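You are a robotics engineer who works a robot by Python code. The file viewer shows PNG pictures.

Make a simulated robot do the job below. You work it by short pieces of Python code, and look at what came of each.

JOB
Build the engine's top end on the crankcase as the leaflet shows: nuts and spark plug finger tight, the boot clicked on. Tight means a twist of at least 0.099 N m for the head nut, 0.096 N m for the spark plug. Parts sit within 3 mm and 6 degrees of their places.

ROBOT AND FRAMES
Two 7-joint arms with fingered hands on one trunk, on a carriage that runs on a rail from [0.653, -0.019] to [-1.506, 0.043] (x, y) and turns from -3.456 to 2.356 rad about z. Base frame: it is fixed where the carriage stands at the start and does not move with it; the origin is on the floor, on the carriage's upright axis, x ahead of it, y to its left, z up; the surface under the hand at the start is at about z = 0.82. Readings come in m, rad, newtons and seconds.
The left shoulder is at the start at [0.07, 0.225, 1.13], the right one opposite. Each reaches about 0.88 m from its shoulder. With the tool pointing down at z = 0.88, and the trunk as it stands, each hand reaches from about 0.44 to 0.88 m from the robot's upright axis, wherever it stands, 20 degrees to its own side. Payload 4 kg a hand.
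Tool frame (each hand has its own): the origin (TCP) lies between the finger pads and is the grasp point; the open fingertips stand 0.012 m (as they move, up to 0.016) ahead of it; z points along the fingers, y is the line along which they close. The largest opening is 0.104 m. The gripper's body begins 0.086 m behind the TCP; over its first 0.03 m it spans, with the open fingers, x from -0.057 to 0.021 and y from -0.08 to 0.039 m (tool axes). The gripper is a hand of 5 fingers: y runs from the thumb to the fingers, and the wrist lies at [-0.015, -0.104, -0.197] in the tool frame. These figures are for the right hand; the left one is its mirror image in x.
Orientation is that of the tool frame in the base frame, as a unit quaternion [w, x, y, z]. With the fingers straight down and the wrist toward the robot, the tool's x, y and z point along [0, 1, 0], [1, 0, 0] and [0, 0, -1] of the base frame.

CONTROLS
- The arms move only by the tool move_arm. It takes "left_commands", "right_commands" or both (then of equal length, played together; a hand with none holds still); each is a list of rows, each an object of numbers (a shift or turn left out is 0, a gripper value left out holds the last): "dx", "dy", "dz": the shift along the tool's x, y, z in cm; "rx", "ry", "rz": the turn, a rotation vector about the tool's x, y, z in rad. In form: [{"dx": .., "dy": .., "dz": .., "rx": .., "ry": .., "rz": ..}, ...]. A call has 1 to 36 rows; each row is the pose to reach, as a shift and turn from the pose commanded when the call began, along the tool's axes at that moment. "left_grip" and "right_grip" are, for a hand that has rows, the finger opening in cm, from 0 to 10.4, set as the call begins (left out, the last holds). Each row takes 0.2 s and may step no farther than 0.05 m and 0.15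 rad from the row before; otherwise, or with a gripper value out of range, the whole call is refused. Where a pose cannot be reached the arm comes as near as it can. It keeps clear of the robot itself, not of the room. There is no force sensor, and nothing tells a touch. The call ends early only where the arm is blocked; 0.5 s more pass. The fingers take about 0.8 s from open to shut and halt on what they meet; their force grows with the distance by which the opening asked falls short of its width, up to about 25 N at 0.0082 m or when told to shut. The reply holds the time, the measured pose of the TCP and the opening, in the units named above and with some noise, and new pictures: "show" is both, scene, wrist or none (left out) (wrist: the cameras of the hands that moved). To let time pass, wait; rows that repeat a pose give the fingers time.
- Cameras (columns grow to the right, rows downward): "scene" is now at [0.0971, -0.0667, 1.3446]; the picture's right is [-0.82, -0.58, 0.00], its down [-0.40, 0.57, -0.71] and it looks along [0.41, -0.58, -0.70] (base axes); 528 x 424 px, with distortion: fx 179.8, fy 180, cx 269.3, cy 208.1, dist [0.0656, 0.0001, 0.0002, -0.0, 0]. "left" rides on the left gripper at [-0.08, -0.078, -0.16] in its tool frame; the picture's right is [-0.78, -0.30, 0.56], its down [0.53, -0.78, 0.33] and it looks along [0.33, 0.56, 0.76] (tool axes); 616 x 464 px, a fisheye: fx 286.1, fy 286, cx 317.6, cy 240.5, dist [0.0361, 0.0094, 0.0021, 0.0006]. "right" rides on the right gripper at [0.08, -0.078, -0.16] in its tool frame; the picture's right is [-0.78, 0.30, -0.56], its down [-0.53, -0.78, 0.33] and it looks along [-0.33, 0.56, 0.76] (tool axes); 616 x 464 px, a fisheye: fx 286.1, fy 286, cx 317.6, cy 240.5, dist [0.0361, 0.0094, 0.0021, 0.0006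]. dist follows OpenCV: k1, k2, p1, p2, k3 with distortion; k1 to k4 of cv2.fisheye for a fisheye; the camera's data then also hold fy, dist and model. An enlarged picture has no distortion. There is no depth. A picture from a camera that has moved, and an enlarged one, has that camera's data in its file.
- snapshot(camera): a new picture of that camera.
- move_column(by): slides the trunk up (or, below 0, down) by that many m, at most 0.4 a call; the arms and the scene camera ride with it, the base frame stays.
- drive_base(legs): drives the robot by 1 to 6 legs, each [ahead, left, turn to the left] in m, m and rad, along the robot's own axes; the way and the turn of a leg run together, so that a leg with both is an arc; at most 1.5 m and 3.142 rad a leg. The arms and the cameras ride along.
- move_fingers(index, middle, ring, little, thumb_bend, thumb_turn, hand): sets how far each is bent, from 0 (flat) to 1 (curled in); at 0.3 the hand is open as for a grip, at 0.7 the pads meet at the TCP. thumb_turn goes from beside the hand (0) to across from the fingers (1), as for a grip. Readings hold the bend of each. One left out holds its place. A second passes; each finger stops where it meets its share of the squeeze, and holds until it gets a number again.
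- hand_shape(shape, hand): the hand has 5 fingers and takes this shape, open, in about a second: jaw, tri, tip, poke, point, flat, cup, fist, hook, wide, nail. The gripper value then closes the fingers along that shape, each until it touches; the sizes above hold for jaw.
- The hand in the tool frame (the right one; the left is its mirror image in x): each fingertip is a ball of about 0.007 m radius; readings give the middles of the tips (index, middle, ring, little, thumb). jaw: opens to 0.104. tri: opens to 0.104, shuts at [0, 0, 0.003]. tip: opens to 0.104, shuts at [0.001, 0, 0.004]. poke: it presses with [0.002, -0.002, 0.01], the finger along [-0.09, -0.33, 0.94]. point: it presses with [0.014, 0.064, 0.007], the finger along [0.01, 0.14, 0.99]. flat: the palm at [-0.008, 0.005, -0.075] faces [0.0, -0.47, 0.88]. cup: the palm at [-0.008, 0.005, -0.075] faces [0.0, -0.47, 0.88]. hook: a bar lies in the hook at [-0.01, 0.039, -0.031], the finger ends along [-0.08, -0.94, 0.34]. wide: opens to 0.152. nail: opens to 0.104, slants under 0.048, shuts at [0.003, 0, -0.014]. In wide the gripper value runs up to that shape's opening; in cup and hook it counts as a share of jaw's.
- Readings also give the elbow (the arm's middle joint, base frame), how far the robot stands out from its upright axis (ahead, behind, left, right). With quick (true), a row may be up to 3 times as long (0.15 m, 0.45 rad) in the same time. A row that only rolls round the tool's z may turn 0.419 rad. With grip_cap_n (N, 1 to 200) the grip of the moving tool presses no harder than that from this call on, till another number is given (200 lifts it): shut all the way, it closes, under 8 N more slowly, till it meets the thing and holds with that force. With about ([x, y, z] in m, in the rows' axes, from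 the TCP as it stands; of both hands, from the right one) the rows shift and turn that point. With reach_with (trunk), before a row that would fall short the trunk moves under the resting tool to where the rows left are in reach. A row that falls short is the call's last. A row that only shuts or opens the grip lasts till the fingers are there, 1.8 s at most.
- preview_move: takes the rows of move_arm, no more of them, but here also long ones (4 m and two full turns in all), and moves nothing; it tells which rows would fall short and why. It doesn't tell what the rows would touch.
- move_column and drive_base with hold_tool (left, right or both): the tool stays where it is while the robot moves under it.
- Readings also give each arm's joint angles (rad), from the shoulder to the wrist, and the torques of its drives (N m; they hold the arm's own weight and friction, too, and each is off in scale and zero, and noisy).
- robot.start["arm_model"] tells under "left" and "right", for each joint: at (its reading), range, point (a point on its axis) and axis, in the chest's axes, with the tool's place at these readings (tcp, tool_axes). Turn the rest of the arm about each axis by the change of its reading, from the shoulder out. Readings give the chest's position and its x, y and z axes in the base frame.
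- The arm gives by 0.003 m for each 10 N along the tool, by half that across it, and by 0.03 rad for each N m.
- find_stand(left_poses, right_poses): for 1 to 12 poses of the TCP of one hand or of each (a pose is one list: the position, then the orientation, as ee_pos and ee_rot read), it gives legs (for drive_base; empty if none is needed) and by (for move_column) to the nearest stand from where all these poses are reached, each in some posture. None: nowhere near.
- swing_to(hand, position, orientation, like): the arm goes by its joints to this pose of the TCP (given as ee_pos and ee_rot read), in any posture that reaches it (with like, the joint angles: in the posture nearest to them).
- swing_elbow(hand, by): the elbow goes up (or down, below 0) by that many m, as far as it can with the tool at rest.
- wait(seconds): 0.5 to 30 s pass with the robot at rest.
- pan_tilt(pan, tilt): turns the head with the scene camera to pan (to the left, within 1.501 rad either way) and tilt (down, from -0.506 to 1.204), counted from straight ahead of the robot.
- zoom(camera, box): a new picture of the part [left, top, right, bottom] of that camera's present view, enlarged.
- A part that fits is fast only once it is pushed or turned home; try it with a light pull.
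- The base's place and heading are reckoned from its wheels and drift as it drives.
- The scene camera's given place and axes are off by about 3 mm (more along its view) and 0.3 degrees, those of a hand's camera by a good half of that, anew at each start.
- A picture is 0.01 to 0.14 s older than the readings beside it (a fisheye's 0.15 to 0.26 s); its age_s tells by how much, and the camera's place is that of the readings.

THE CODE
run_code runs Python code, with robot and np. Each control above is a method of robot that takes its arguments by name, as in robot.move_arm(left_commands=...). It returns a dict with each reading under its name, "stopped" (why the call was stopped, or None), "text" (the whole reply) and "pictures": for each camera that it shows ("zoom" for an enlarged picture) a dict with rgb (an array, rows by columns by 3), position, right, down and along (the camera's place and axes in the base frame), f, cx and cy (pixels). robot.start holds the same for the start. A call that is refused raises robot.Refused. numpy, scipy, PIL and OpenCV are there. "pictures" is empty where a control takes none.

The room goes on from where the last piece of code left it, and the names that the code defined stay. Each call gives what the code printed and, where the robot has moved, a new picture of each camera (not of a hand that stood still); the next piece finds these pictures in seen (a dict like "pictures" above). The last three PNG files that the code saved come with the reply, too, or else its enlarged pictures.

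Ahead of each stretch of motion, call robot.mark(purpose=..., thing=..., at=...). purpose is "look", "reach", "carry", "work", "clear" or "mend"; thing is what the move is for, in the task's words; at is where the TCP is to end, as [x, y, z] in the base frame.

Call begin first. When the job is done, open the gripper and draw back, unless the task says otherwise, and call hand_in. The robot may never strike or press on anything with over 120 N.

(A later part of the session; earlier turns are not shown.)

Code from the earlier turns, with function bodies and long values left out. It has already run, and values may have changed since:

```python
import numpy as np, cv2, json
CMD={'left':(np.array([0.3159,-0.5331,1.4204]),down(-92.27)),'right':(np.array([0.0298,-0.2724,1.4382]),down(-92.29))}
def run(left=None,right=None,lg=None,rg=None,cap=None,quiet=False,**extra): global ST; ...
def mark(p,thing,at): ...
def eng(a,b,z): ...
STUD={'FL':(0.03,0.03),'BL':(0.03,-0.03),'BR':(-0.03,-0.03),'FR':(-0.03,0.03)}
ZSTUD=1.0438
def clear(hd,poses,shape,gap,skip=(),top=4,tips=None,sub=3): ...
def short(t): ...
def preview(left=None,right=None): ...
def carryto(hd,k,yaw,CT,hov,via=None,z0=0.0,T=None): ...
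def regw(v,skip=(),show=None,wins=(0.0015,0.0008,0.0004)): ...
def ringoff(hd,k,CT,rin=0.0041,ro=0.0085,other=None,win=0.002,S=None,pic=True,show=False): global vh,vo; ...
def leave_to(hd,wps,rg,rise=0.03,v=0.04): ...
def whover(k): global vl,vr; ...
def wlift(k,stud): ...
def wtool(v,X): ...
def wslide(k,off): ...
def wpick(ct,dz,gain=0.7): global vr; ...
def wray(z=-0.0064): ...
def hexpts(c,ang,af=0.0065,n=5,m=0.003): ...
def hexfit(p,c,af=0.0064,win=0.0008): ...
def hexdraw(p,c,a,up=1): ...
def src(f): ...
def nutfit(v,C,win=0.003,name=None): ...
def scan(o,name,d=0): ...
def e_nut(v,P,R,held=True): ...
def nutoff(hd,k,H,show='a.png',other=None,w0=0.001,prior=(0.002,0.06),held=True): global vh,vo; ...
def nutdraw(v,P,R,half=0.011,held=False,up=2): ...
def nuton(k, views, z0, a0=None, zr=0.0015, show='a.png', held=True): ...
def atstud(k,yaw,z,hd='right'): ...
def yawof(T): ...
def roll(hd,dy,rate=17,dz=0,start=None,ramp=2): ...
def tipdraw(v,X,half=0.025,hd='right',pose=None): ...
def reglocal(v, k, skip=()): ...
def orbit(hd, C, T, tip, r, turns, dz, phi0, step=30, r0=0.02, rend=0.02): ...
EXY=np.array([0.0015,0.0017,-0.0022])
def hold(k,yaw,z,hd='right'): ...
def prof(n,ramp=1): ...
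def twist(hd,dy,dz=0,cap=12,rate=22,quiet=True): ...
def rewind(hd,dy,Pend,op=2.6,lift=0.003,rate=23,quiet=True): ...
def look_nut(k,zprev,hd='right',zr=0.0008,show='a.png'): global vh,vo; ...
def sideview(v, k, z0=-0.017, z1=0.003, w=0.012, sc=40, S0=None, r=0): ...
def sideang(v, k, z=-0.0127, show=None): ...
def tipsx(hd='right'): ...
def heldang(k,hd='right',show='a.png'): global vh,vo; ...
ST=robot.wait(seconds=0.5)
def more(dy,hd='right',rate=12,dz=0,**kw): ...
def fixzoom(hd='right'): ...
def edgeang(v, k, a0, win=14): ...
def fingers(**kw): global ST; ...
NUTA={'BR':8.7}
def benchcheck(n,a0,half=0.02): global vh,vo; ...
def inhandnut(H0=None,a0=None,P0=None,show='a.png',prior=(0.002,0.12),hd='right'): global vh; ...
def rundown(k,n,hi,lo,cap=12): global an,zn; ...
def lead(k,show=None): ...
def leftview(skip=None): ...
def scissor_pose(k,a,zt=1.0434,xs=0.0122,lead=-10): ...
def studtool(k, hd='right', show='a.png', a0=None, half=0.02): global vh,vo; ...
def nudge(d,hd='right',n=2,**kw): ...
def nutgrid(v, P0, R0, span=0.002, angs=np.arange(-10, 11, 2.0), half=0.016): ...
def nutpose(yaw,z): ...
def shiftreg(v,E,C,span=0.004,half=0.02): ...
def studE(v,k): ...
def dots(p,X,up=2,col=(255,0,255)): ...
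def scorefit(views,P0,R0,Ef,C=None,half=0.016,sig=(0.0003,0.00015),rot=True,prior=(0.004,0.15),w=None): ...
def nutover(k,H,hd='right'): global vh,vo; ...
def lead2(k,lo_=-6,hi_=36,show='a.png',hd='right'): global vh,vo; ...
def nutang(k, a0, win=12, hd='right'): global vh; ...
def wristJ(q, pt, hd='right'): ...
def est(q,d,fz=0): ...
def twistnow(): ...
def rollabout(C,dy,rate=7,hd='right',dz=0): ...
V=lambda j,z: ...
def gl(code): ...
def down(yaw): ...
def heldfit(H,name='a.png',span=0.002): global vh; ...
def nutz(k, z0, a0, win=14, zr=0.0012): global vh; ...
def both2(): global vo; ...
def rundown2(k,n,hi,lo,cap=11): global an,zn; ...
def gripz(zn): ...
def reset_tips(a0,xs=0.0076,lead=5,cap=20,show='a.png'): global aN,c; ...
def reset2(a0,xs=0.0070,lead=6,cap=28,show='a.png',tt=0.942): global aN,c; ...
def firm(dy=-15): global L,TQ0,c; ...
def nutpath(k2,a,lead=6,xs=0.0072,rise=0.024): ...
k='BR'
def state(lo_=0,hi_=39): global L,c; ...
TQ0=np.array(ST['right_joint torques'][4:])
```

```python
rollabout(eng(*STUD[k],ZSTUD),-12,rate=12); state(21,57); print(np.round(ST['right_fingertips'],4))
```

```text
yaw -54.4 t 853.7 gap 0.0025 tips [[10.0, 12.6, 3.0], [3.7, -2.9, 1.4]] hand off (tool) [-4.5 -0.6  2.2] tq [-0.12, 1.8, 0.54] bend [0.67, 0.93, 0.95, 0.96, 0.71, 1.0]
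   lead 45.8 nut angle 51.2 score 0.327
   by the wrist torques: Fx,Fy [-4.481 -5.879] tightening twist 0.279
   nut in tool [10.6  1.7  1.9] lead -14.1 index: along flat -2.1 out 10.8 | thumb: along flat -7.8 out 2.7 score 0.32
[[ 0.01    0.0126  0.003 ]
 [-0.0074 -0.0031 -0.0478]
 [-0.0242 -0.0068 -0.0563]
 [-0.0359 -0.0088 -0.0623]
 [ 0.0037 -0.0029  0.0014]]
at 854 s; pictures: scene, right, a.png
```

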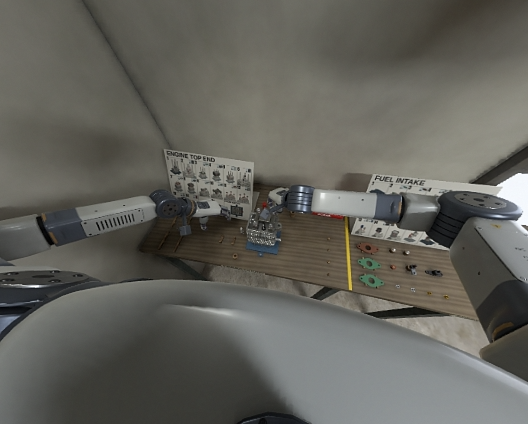

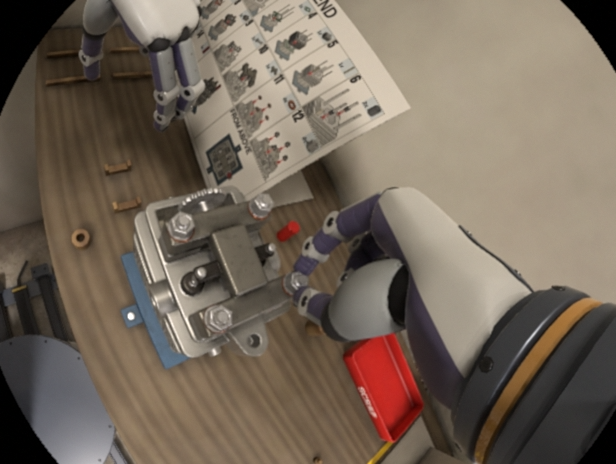

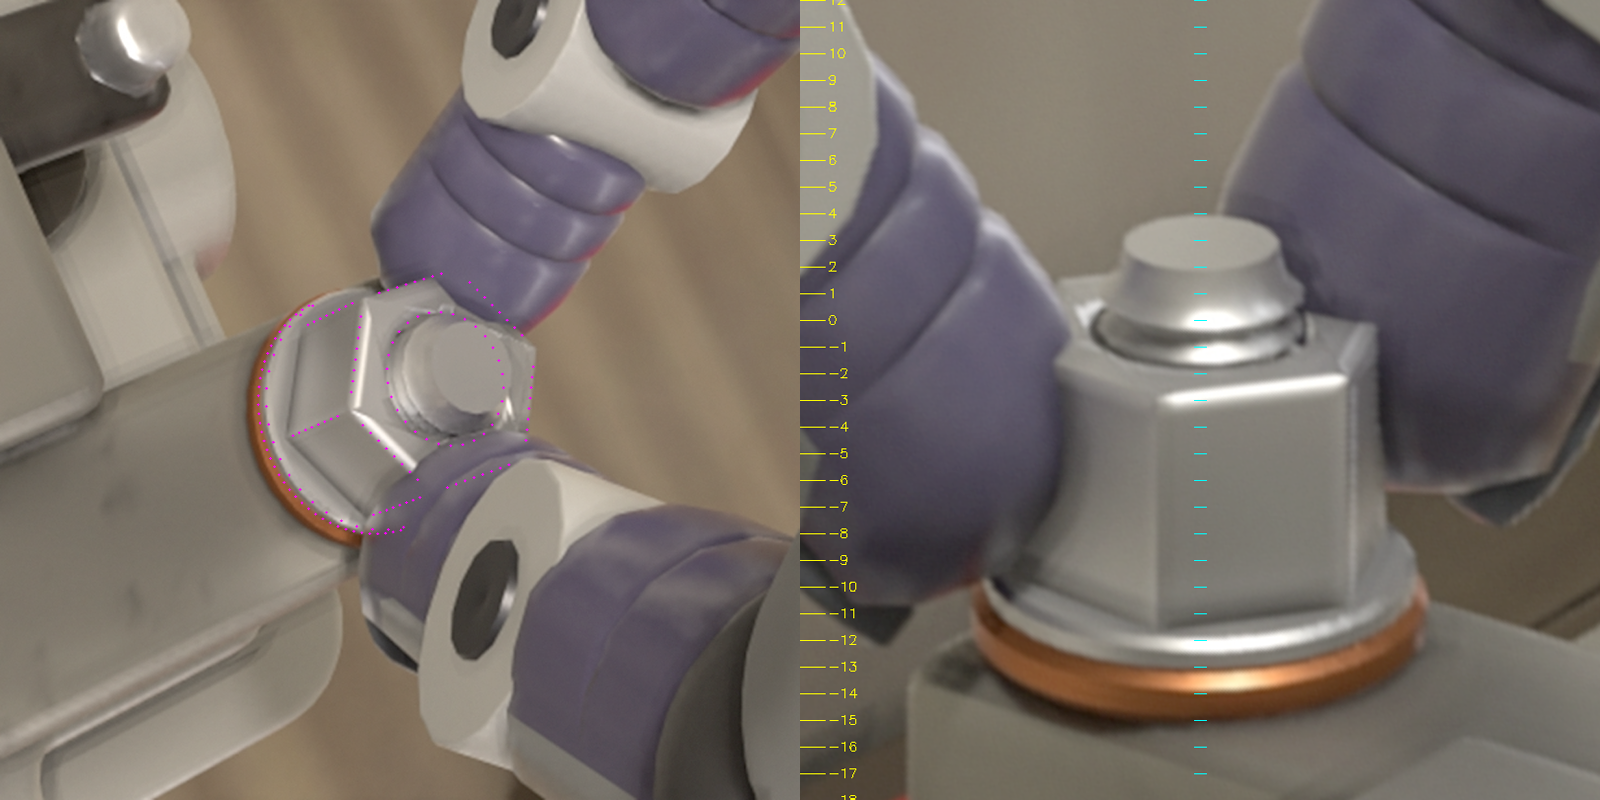

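```python
fingers(index=0.605,thumb_bend=0.60,thumb_turn=0.942)
aN=nutang(k,-8.); NUTA['BR']=aN%60
k='FR'; aN=0.3
tp=np.array(ST['right_fingertips']); ps=nutpath(k,aN,lead=5,xs=0.0068); cl=clear('right',[(P+EXY,T) for P,T in ps],'tip',0.024,tips=tp); print(len(ps),cl); print(short(preview(right=ps)))
if cl[0][0]>0:
    mark('reach','head nut',ps[-1][0]+EXY)
    run(right=ps,cap=28,quiet=True)
    aN=nutang(k,aN); c=studtool(k,a0=aN); print(tipsx(),ST['t'])
```

```text
{'index': 0.605, 'thumb_bend': 0.6, 'thumb_turn': 0.942, 'hand': 'right'} t 855.7 None gap 0.0272 shape fingers tips [[6.3, 19.5, 3.9], [7.3, -22.1, 4.3]] hand off (tool) [1.6 1.1 3.2] tq [-0.4, 0.34, 0.12] bend [0.6, 0.93, 0.95, 0.96, 0.61, 0.97]
   nut angle -7.4 score 0.383
12 [(1.6, 'adjust', 'f0'), (4.5, 'nutFR', 'f0'), (4.6, 'nutBR', 'f0'), (7.2, 'studBR', 'f0')]
every row is in reach
   nut angle 1.5 score 0.415
   nut in tool [ 8.1 -0.6  2.2] lead 6.0 index: along flat 3.8 out 19.8 | thumb: along flat 1.5 out 21.5 score 0.39
[[6.3, 19.5, 3.9], [7.3, -22.1, 4.3]] 858.3
at 858 s; pictures: scene, right, a.png
```

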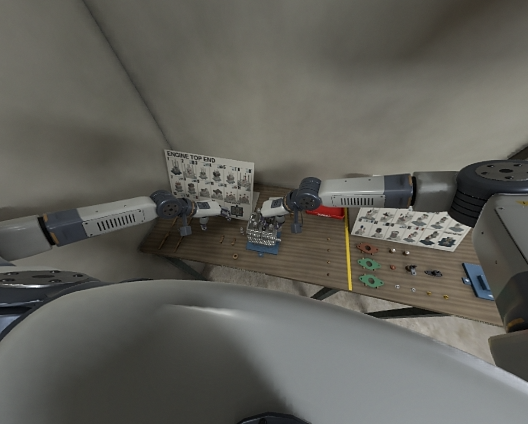

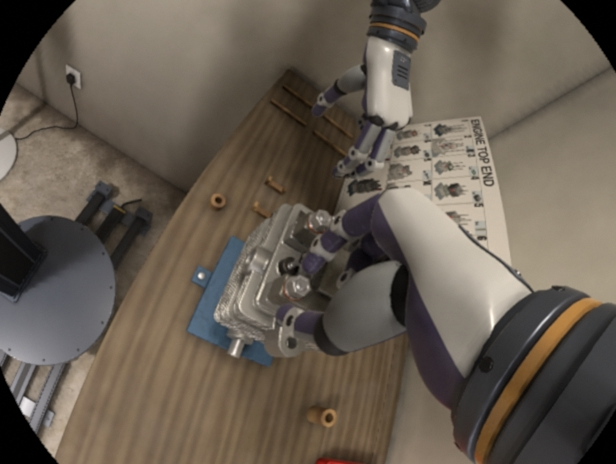

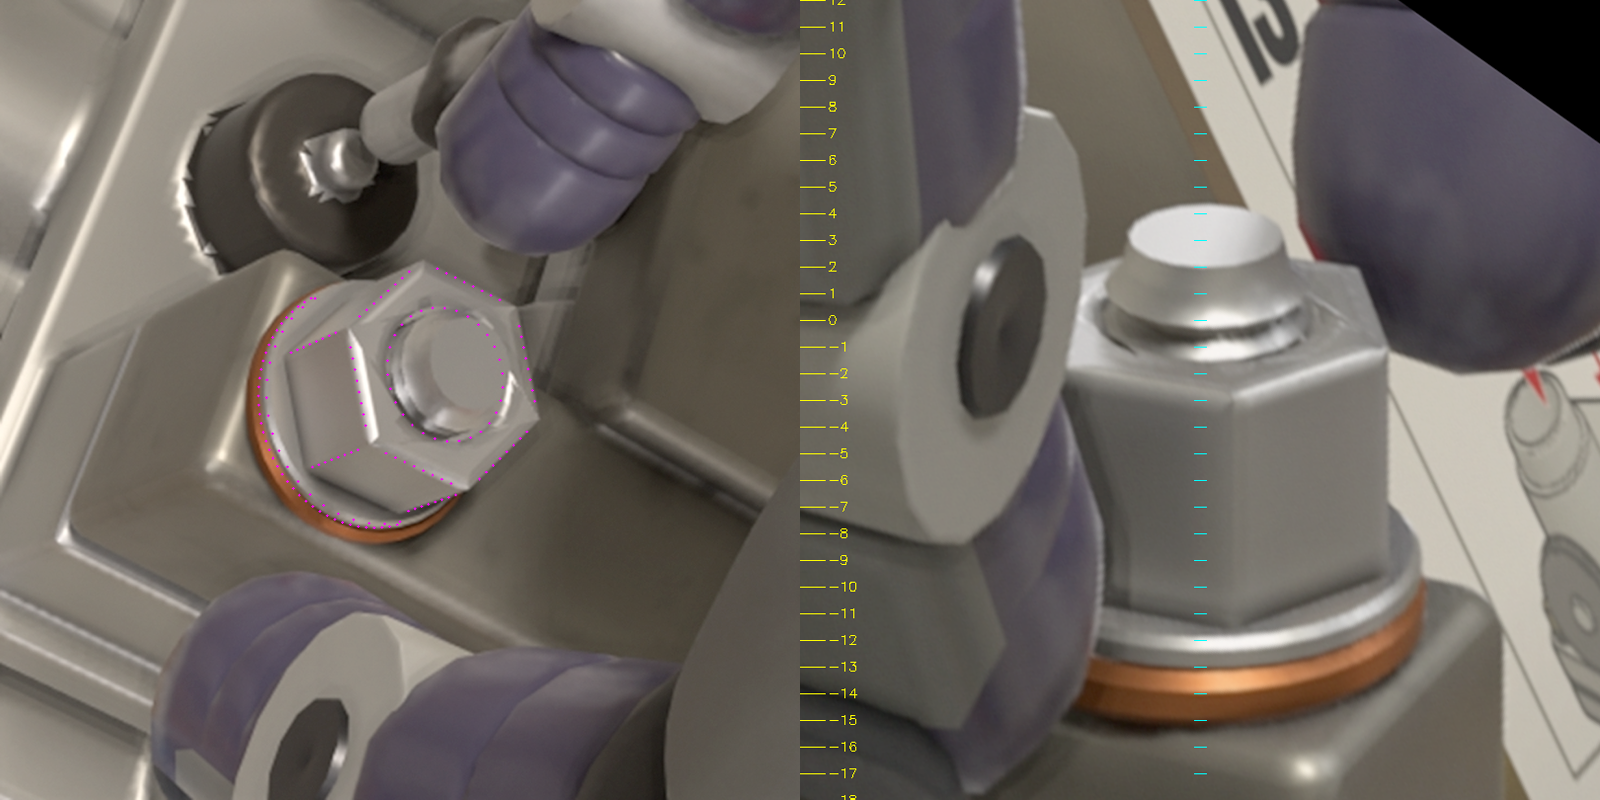

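```python
mark('work','head nut',CMD['right'][0]+EXY)
nudge([1.1,0,0],n=1); c=studtool(k,a0=aN,show=None)
TQ0=np.array(ST['right_joint torques'][4:]); print(TQ0)
fingers(index=0.78,thumb_bend=0.78,thumb_turn=0.938); c=studtool(k,a0=aN,show=None)
rollabout(eng(*STUD[k],ZSTUD),-16,rate=10); state()
```

```text
nut in tool [ 7.4 -0.5  2.1] lead 6.1 index: along flat 3.2 out 19.8 | thumb: along flat 2.2 out 21.5 score 0.38
[0.05 0.59 0.11]
{'index': 0.78, 'thumb_bend': 0.78, 'thumb_turn': 0.938, 'hand': 'right'} t 859.8 None gap 0.0076 shape fingers tips [[7.1, 14.9, 2.9], [8.3, -8.0, 2.3]] hand off (tool) [-0.3 -2.   4.3] tq [0.36, 1.77, 0.3] bend [0.65, 0.93, 0.95, 0.96, 0.71, 0.97]
   nut in tool [6.8 3.6 1.6] lead 5.9 index: along flat 0.9 out 11.3 | thumb: along flat 2.6 out 11.4 score 0.28
yaw -20.7 t 860.7 gap 0.0 tips [[6.1, 8.7, 0.4], [16.0, 12.2, -6.6]] hand off (tool) [3.9 4.4 4.2] tq [-0.25, 0.06, 0.03] bend [0.71, 0.93, 0.95, 0.96, 0.82, 0.95]
   lead 36.8 nut angle 16.2 score 0.231
   by the wrist torques: Fx,Fy [2.549 1.542] tightening twist 0.049
   nut in tool [2.4 1.2 2.4] lead -23.4 index: along flat -6.4 out 5.4 | thumb: along flat 16.9 out -4.7 score 0.2
at 861 s; pictures: scene, right, a.png
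```

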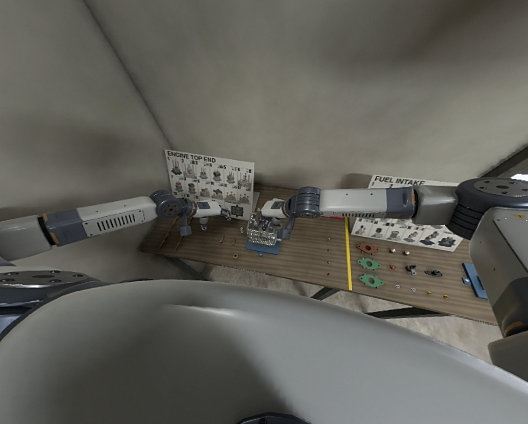

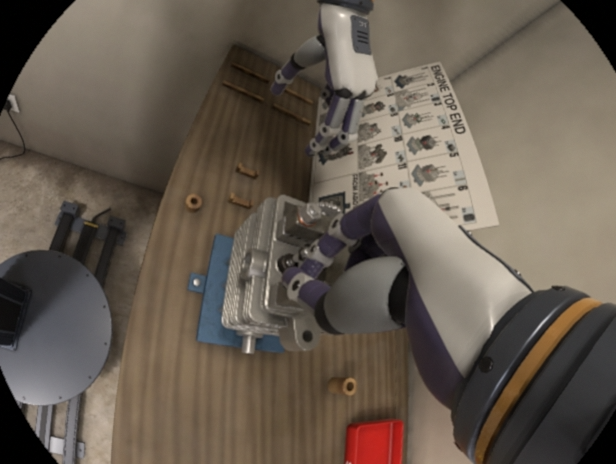

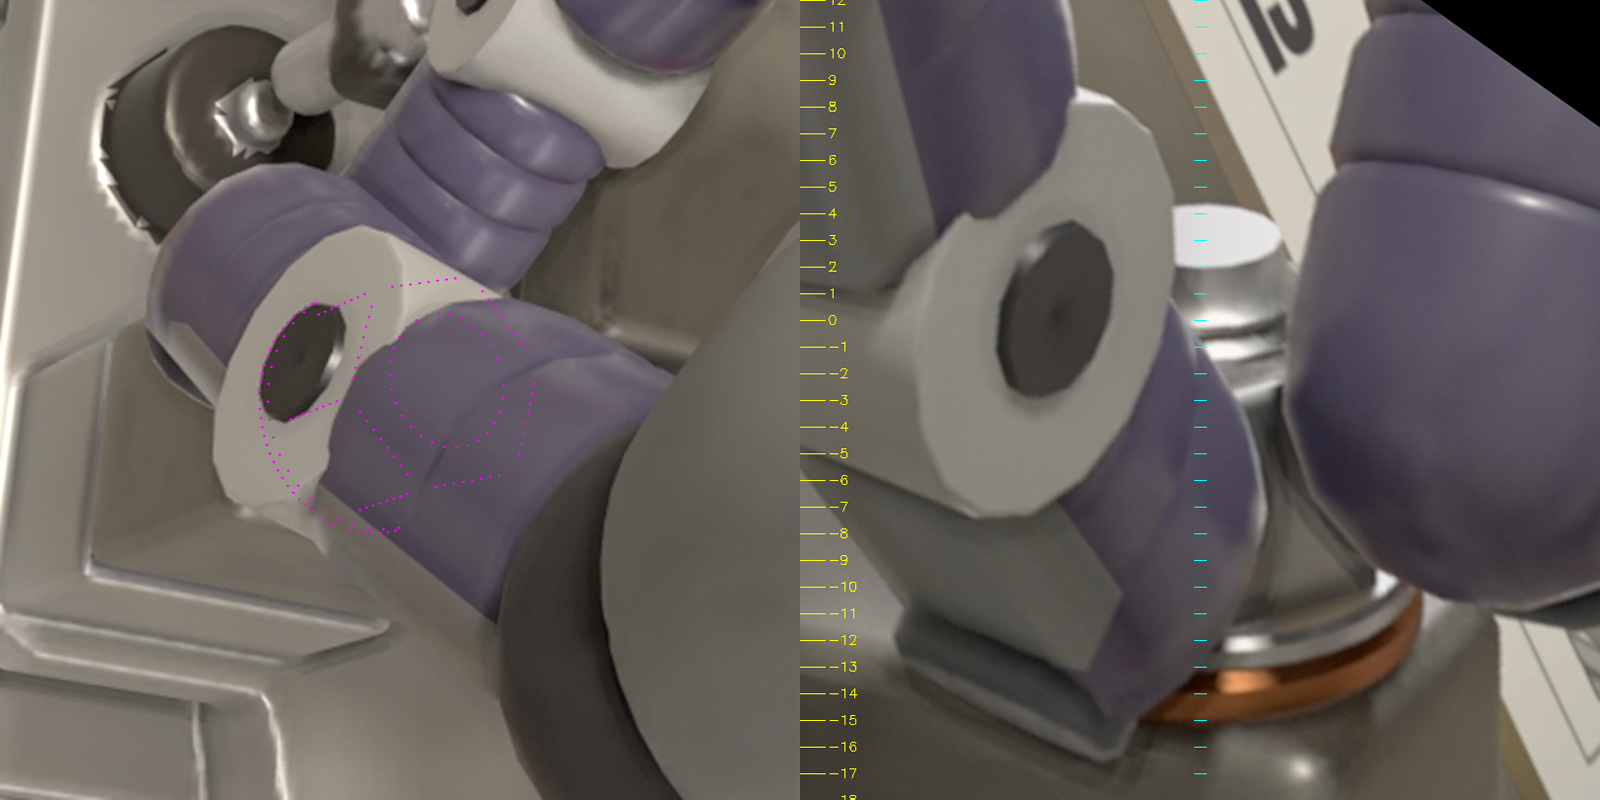

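```python
fingers(index=0.58,thumb_bend=0.56,thumb_turn=0.86)
aN=nutang(k,-6.,win=14); c=studtool(k,a0=aN)
```

```text
{'index': 0.58, 'thumb_bend': 0.56, 'thumb_turn': 0.86, 'hand': 'right'} t 861.7 None gap 0.0407 shape fingers tips [[5.4, 24.7, 4.2], [19.9, -28.4, 1.8]] hand off (tool) [0.7 1.1 2.7] tq [-0.09, 0.51, 0.1] bend [0.56, 0.93, 0.95, 0.96, 0.55, 0.9]
   nut angle -4.4 score 0.397
   nut in tool [5.7 0.2 3.3] lead 16.3 index: along flat 7.2 out 23.5 | thumb: along flat 21.7 out 23.4 score 0.37
at 862 s; pictures: scene, right, a.png
```

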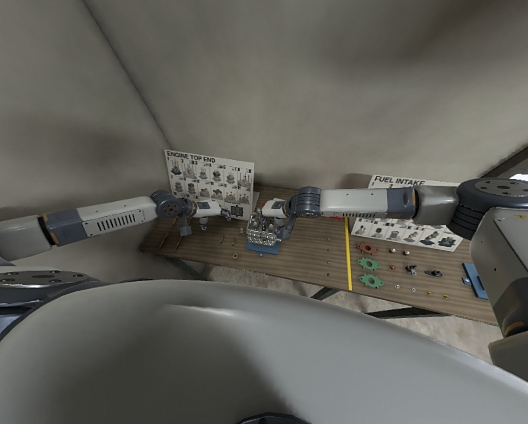

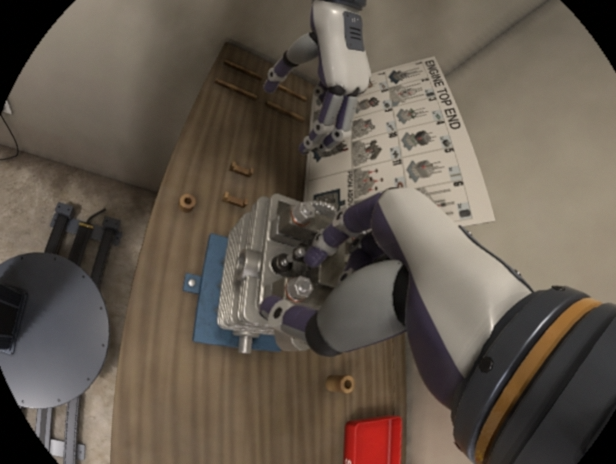

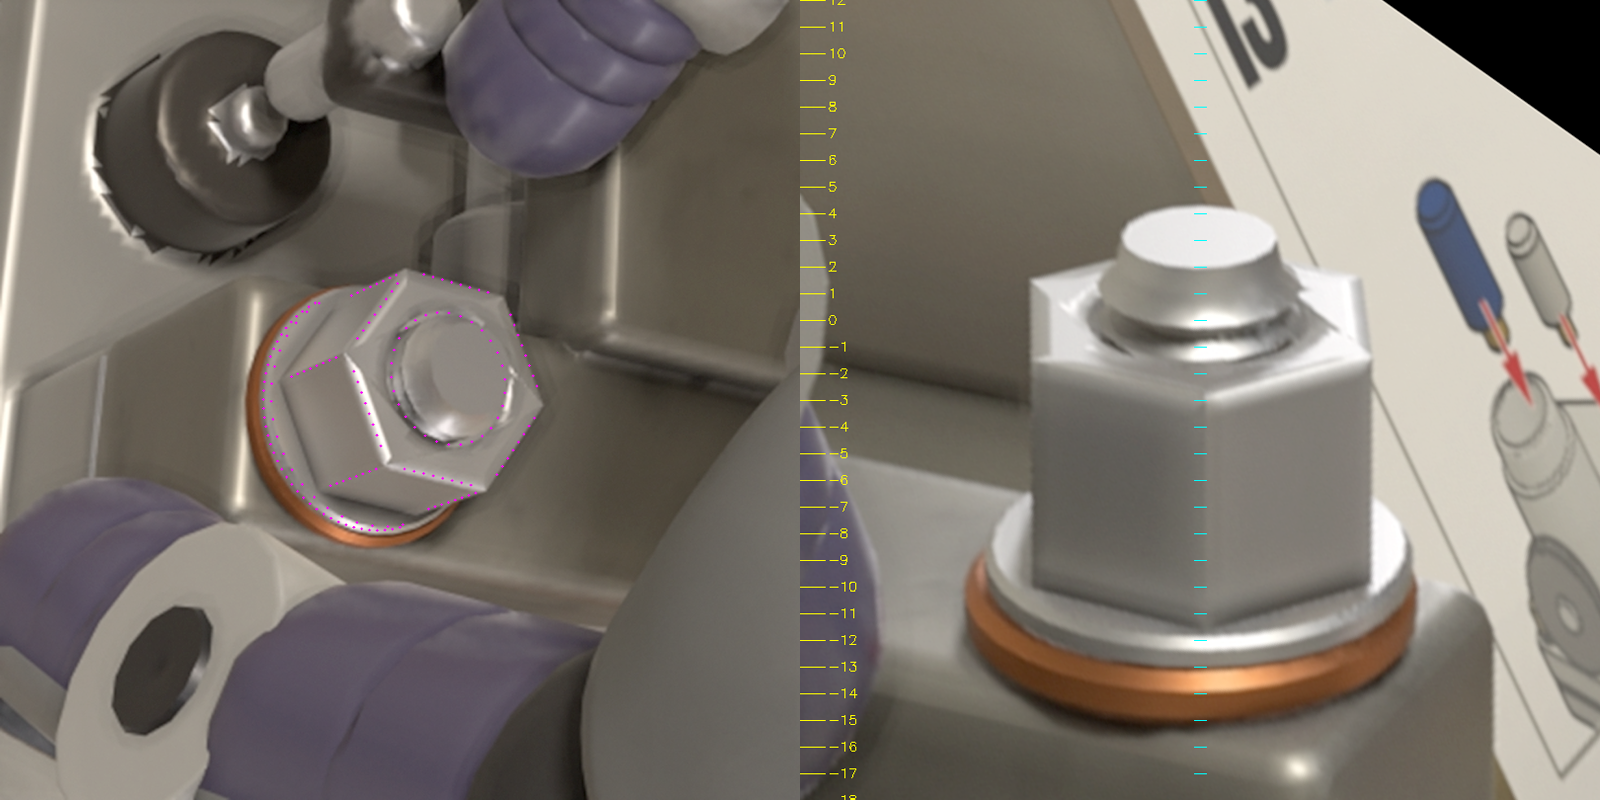

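```python
reset2(aN,xs=0.0076,lead=5,tt=0.944)
```

```text
{'index': 0.605, 'thumb_bend': 0.6, 'thumb_turn': 0.944, 'hand': 'right'} t 862.5 None gap 0.0268 shape fingers tips [[5.9, 20.6, 4.2], [7.6, -21.6, 4.3]] hand off (tool) [0.8 1.  2.9] tq [-0.08, 0.58, 0.06] bend [0.6, 0.93, 0.95, 0.96, 0.6, 0.97]
   nut angle -4.4 score 0.41
   nut in tool [5.3 0.2 3.1] lead 16.2 index: along flat 5.1 out 19.7 | thumb: along flat 8.3 out 20.3 score 0.38
[-2.15  1.72  0.  ]
   nut in tool [ 8.4 -0.4  2.2] lead 5.0 index: along flat 4.4 out 20.7 | thumb: along flat 1.0 out 21.2 score 0.38
[[5.9, 20.6, 4.2], [7.6, -21.6, 4.3]]
at 863 s; pictures: scene, right, a.png
```

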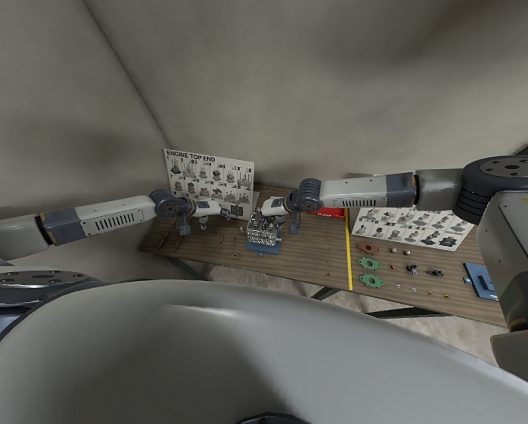

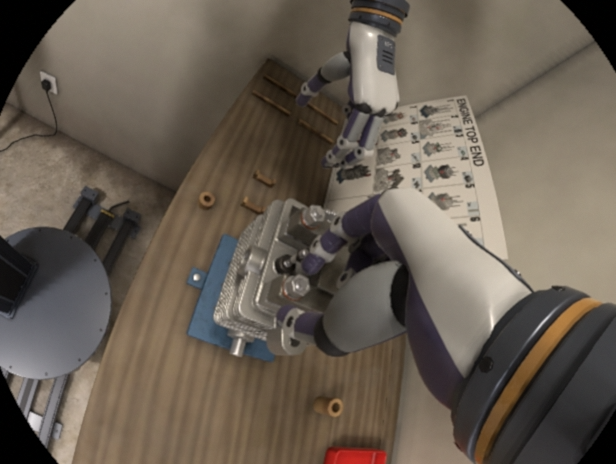

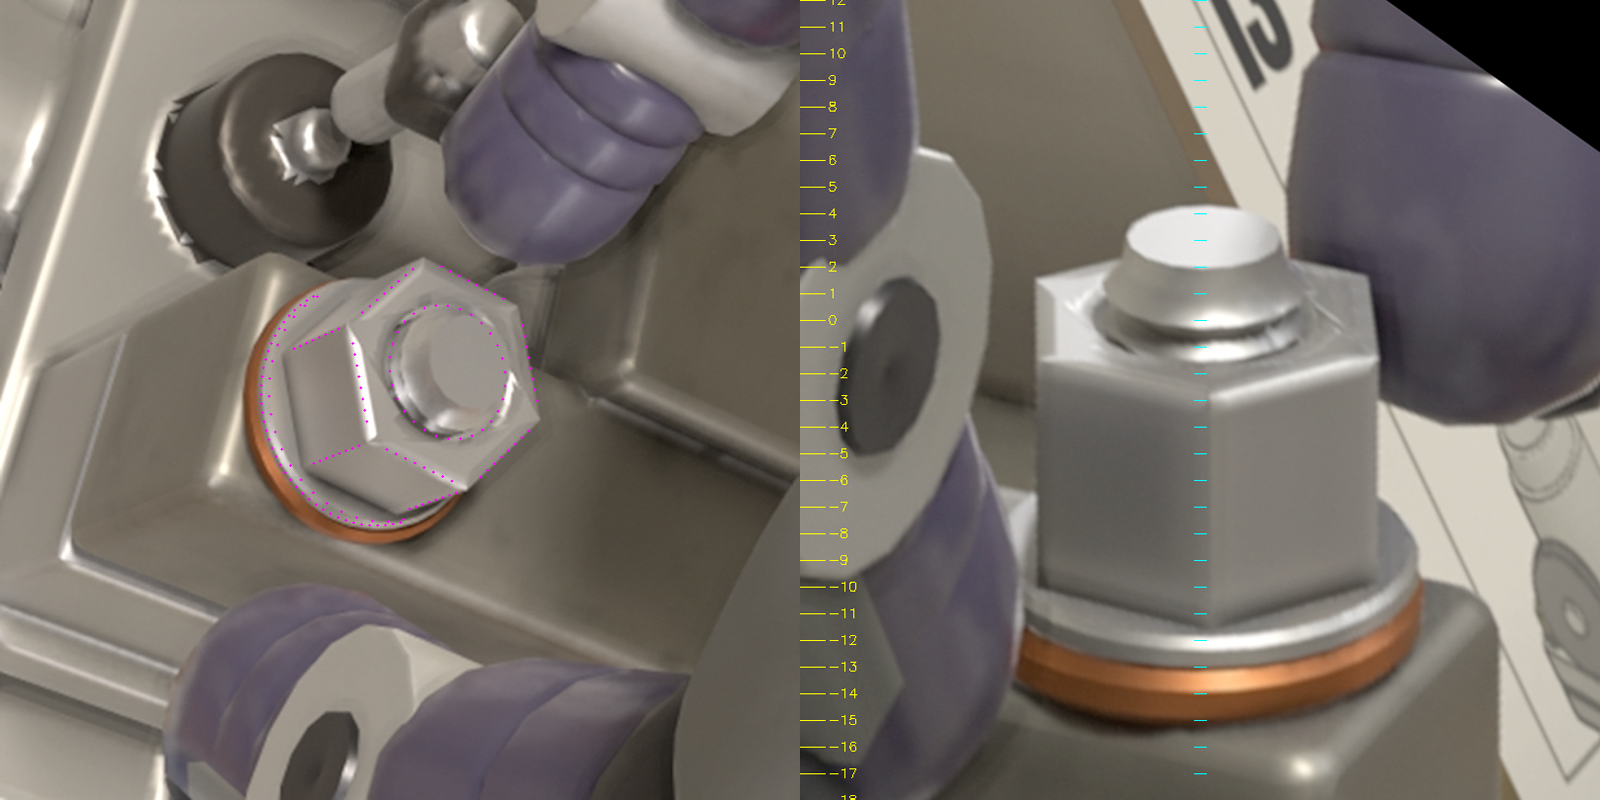

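```python
TQ0=np.array(ST['right_joint torques'][4:]); print(TQ0)
fingers(index=0.78,thumb_bend=0.78); state(-9,15)
```

```text
[0.09 0.7  0.03]
{'index': 0.78, 'thumb_bend': 0.78, 'hand': 'right'} t 864.6 None gap 0.0072 shape fingers tips [[8.7, 13.6, 3.7], [10.1, -8.1, 2.4]] hand off (tool) [ 0.5 -1.6  4.7] tq [0.37, 1.93, 0.36] bend [0.65, 0.93, 0.95, 0.96, 0.69, 0.97]
   lead 6.0 nut angle 56.6 score 0.295
   by the wrist torques: Fx,Fy [-1.397 -6.12 ] tightening twist 0.21
   nut in tool [8.9 2.8 0.4] lead 6.0 index: along flat 1.3 out 10.7 | thumb: along flat 2.4 out 10.7 score 0.29
at 865 s; pictures: scene, right, a.png
```

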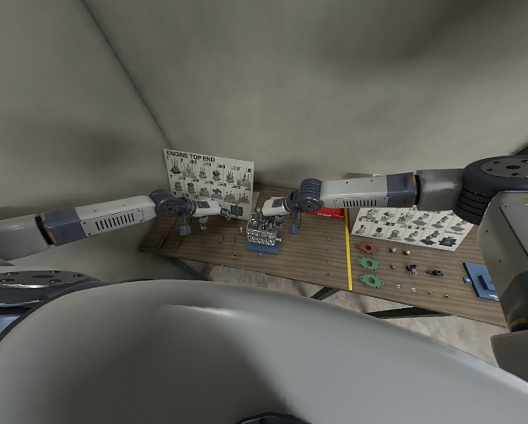

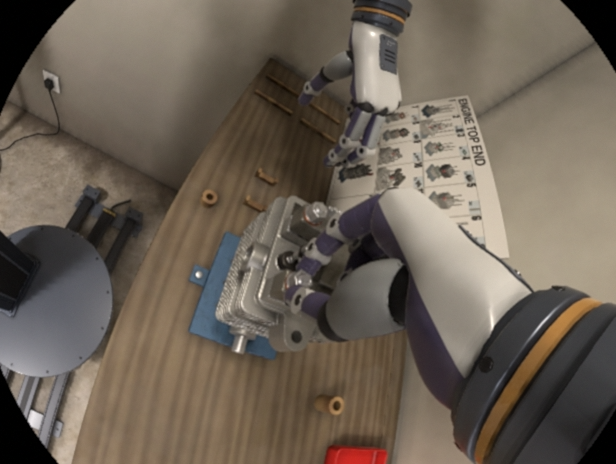

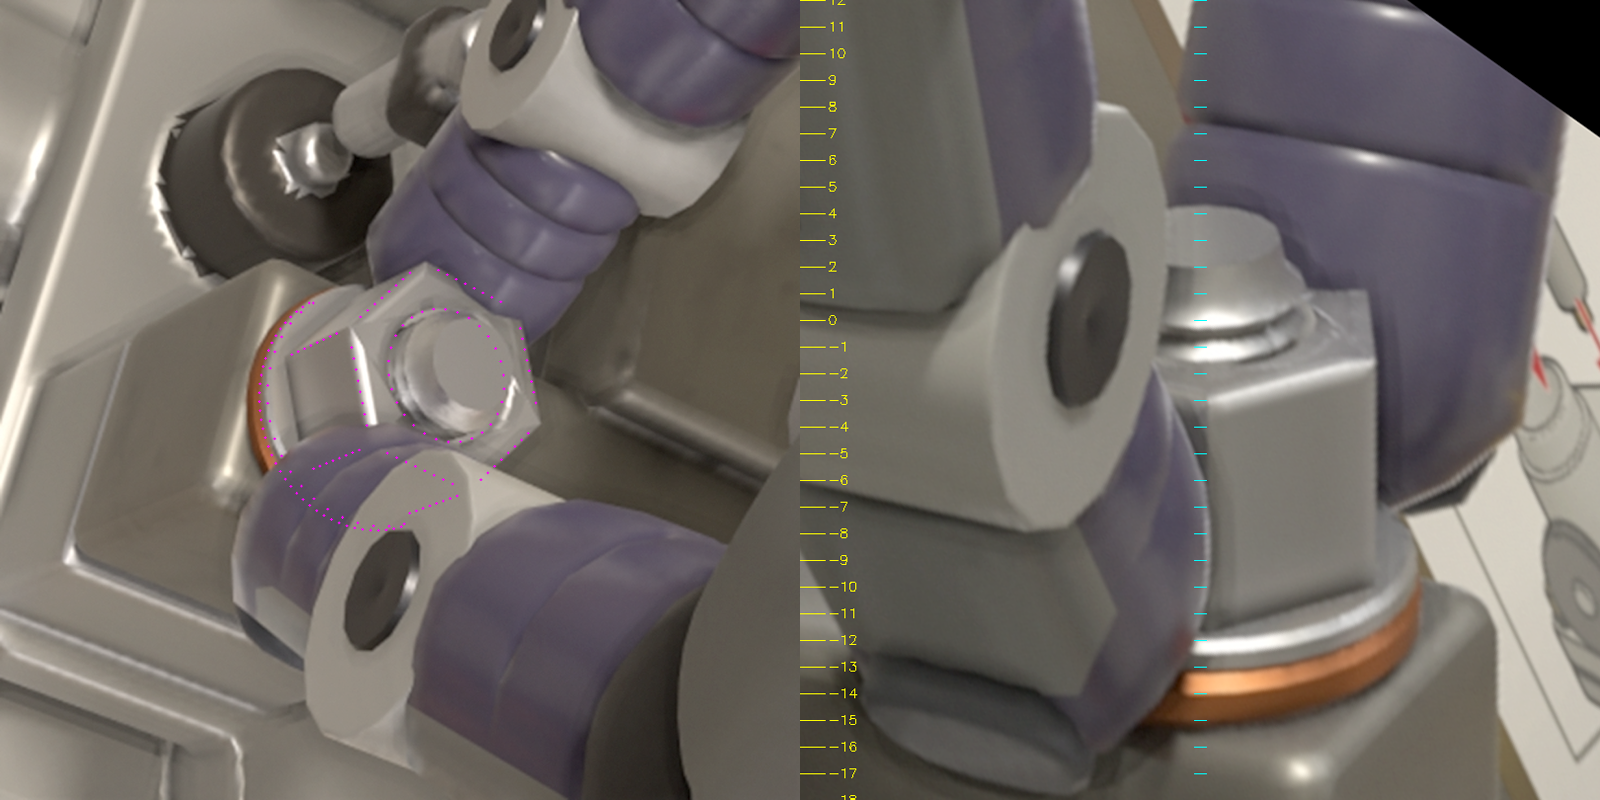

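```python
rollabout(eng(*STUD[k],ZSTUD),-12,rate=12); state(0,27)
```

```text
yaw -21.4 t 865.2 gap 0.0076 tips [[7.9, 14.7, 3.9], [8.0, -7.5, 1.4]] hand off (tool) [ 0.2 -2.8  4. ] tq [-0.13, 1.64, 0.51] bend [0.64, 0.93, 0.95, 0.96, 0.69, 0.98]
   lead 14.2 nut angle 53.4 score 0.275
   by the wrist torques: Fx,Fy [ 0.407 -6.484] tightening twist 0.47
   nut in tool [8.5 3.9 2.7] lead 13.7 index: along flat 3.1 out 10.4 | thumb: along flat 2.2 out 11.2 score 0.29
at 865 s; pictures: scene, right, a.png
```

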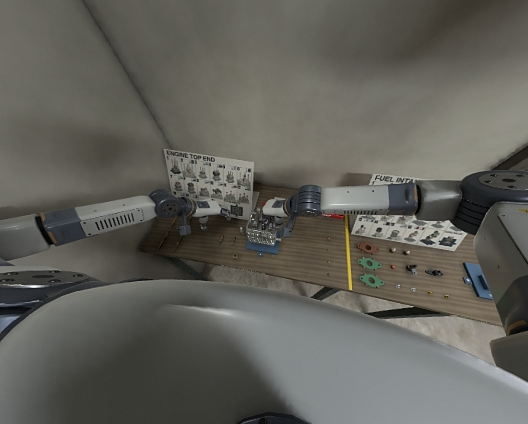

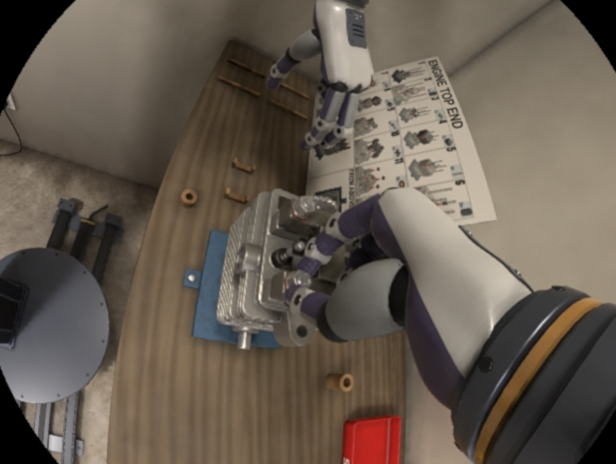

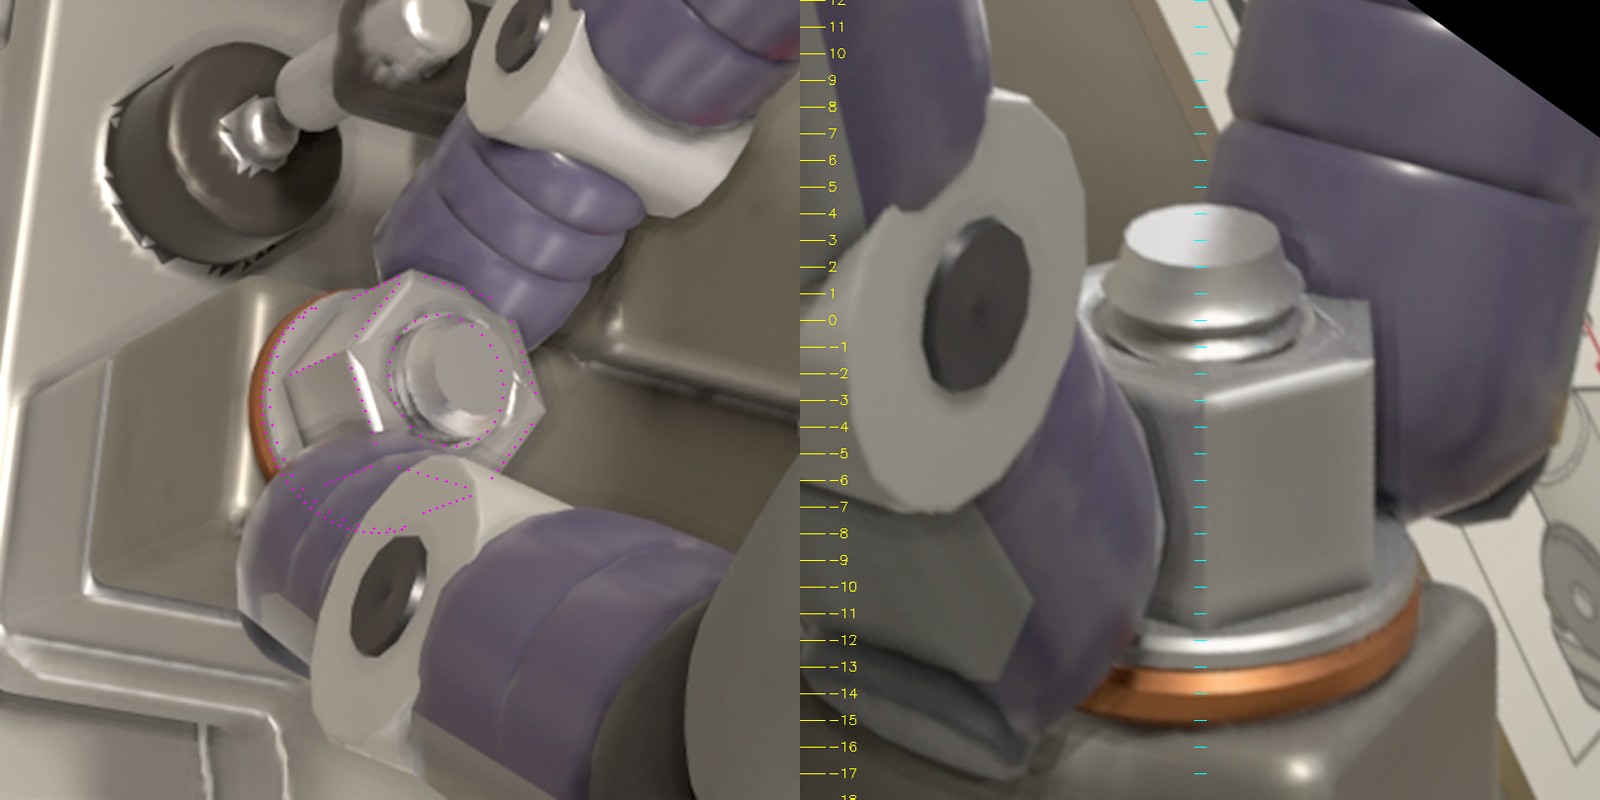

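```python
rollabout(eng(*STUD[k],ZSTUD),-9,rate=12); state(6,36)
```

```text
yaw -30.4 t 866.0 gap 0.0013 tips [[8.0, 12.5, 3.5], [8.6, -4.2, 1.1]] hand off (tool) [-1.4 -2.3  3.4] tq [-0.12, 1.62, 0.46] bend [0.68, 0.93, 0.95, 0.96, 0.69, 0.98]
   lead 12.0 nut angle 41.6 score 0.274
   by the wrist torques: Fx,Fy [-1.397 -5.908] tightening twist 0.34
   nut in tool [10.5  3.2  2.9] lead 12.0 index: along flat 4.4 out 8.6 | thumb: along flat -0.4 out 7.6 score 0.26
at 866 s; pictures: scene, right, a.png
```

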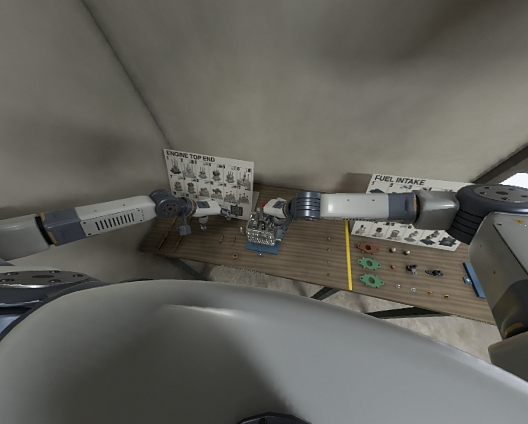

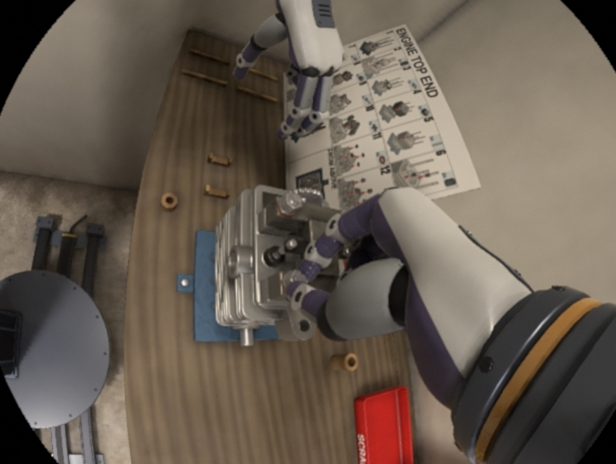

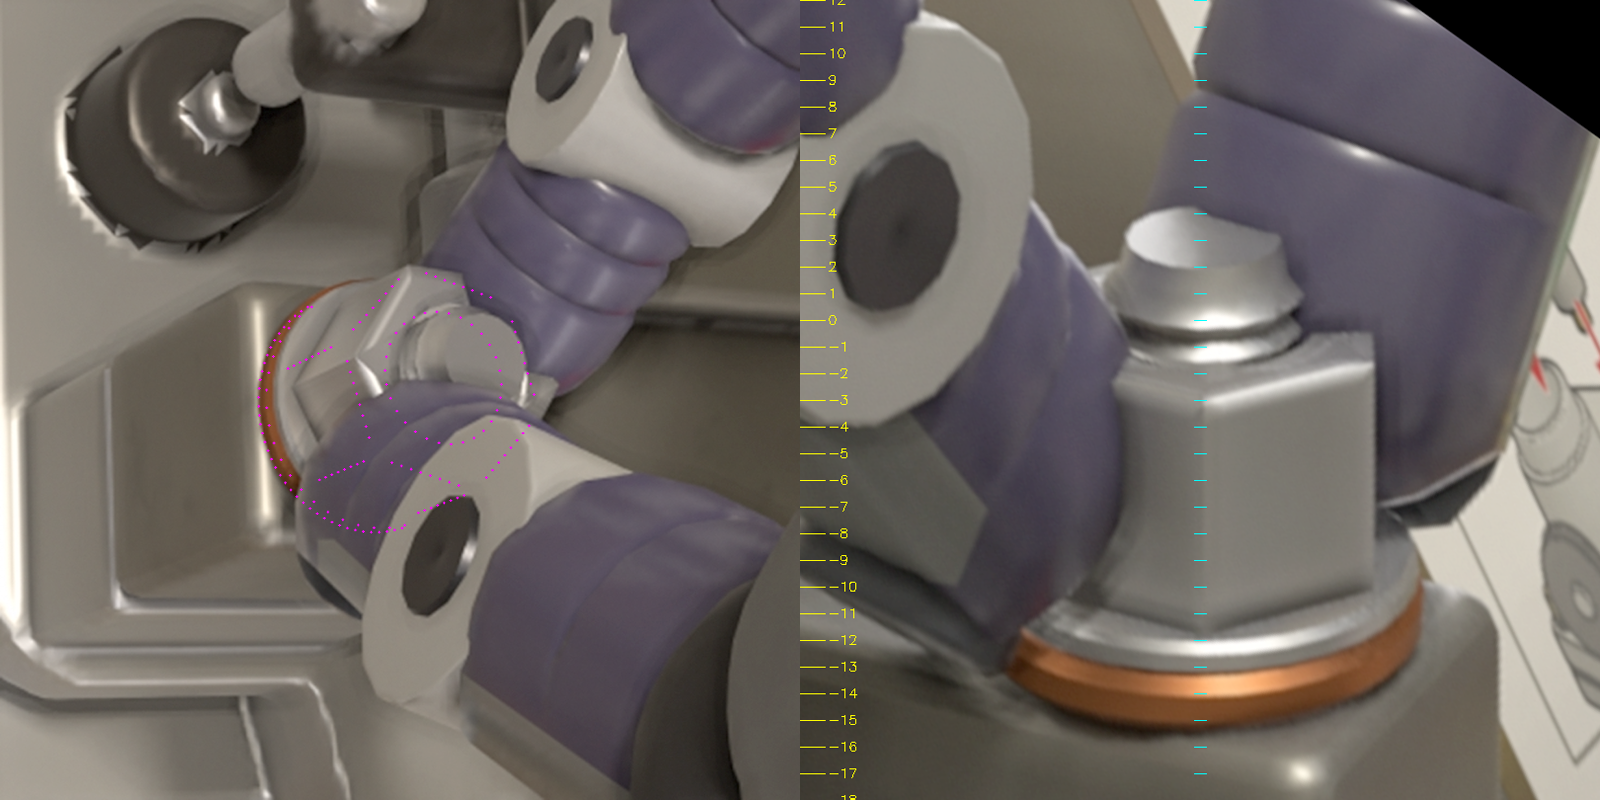

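```python
fingers(index=0.605,thumb_bend=0.60,thumb_turn=0.944)
aN=nutang(k,-5.); c=studtool(k,a0=aN)
```

```text
{'index': 0.605, 'thumb_bend': 0.6, 'thumb_turn': 0.944, 'hand': 'right'} t 867.4 None gap 0.027 shape fingers tips [[6.8, 19.8, 4.3], [8.4, -22.5, 2.7]] hand off (tool) [2.6 0.4 2.1] tq [-0.25, 0.31, 0.05] bend [0.6, 0.93, 0.95, 0.96, 0.59, 0.97]
   nut angle -5.9 score 0.392
   nut in tool [ 7.2 -0.8  3.4] lead 24.3 index: along flat 8.8 out 18.7 | thumb: along flat 10.0 out 19.2 score 0.36
at 867 s; pictures: scene, right, a.png
```

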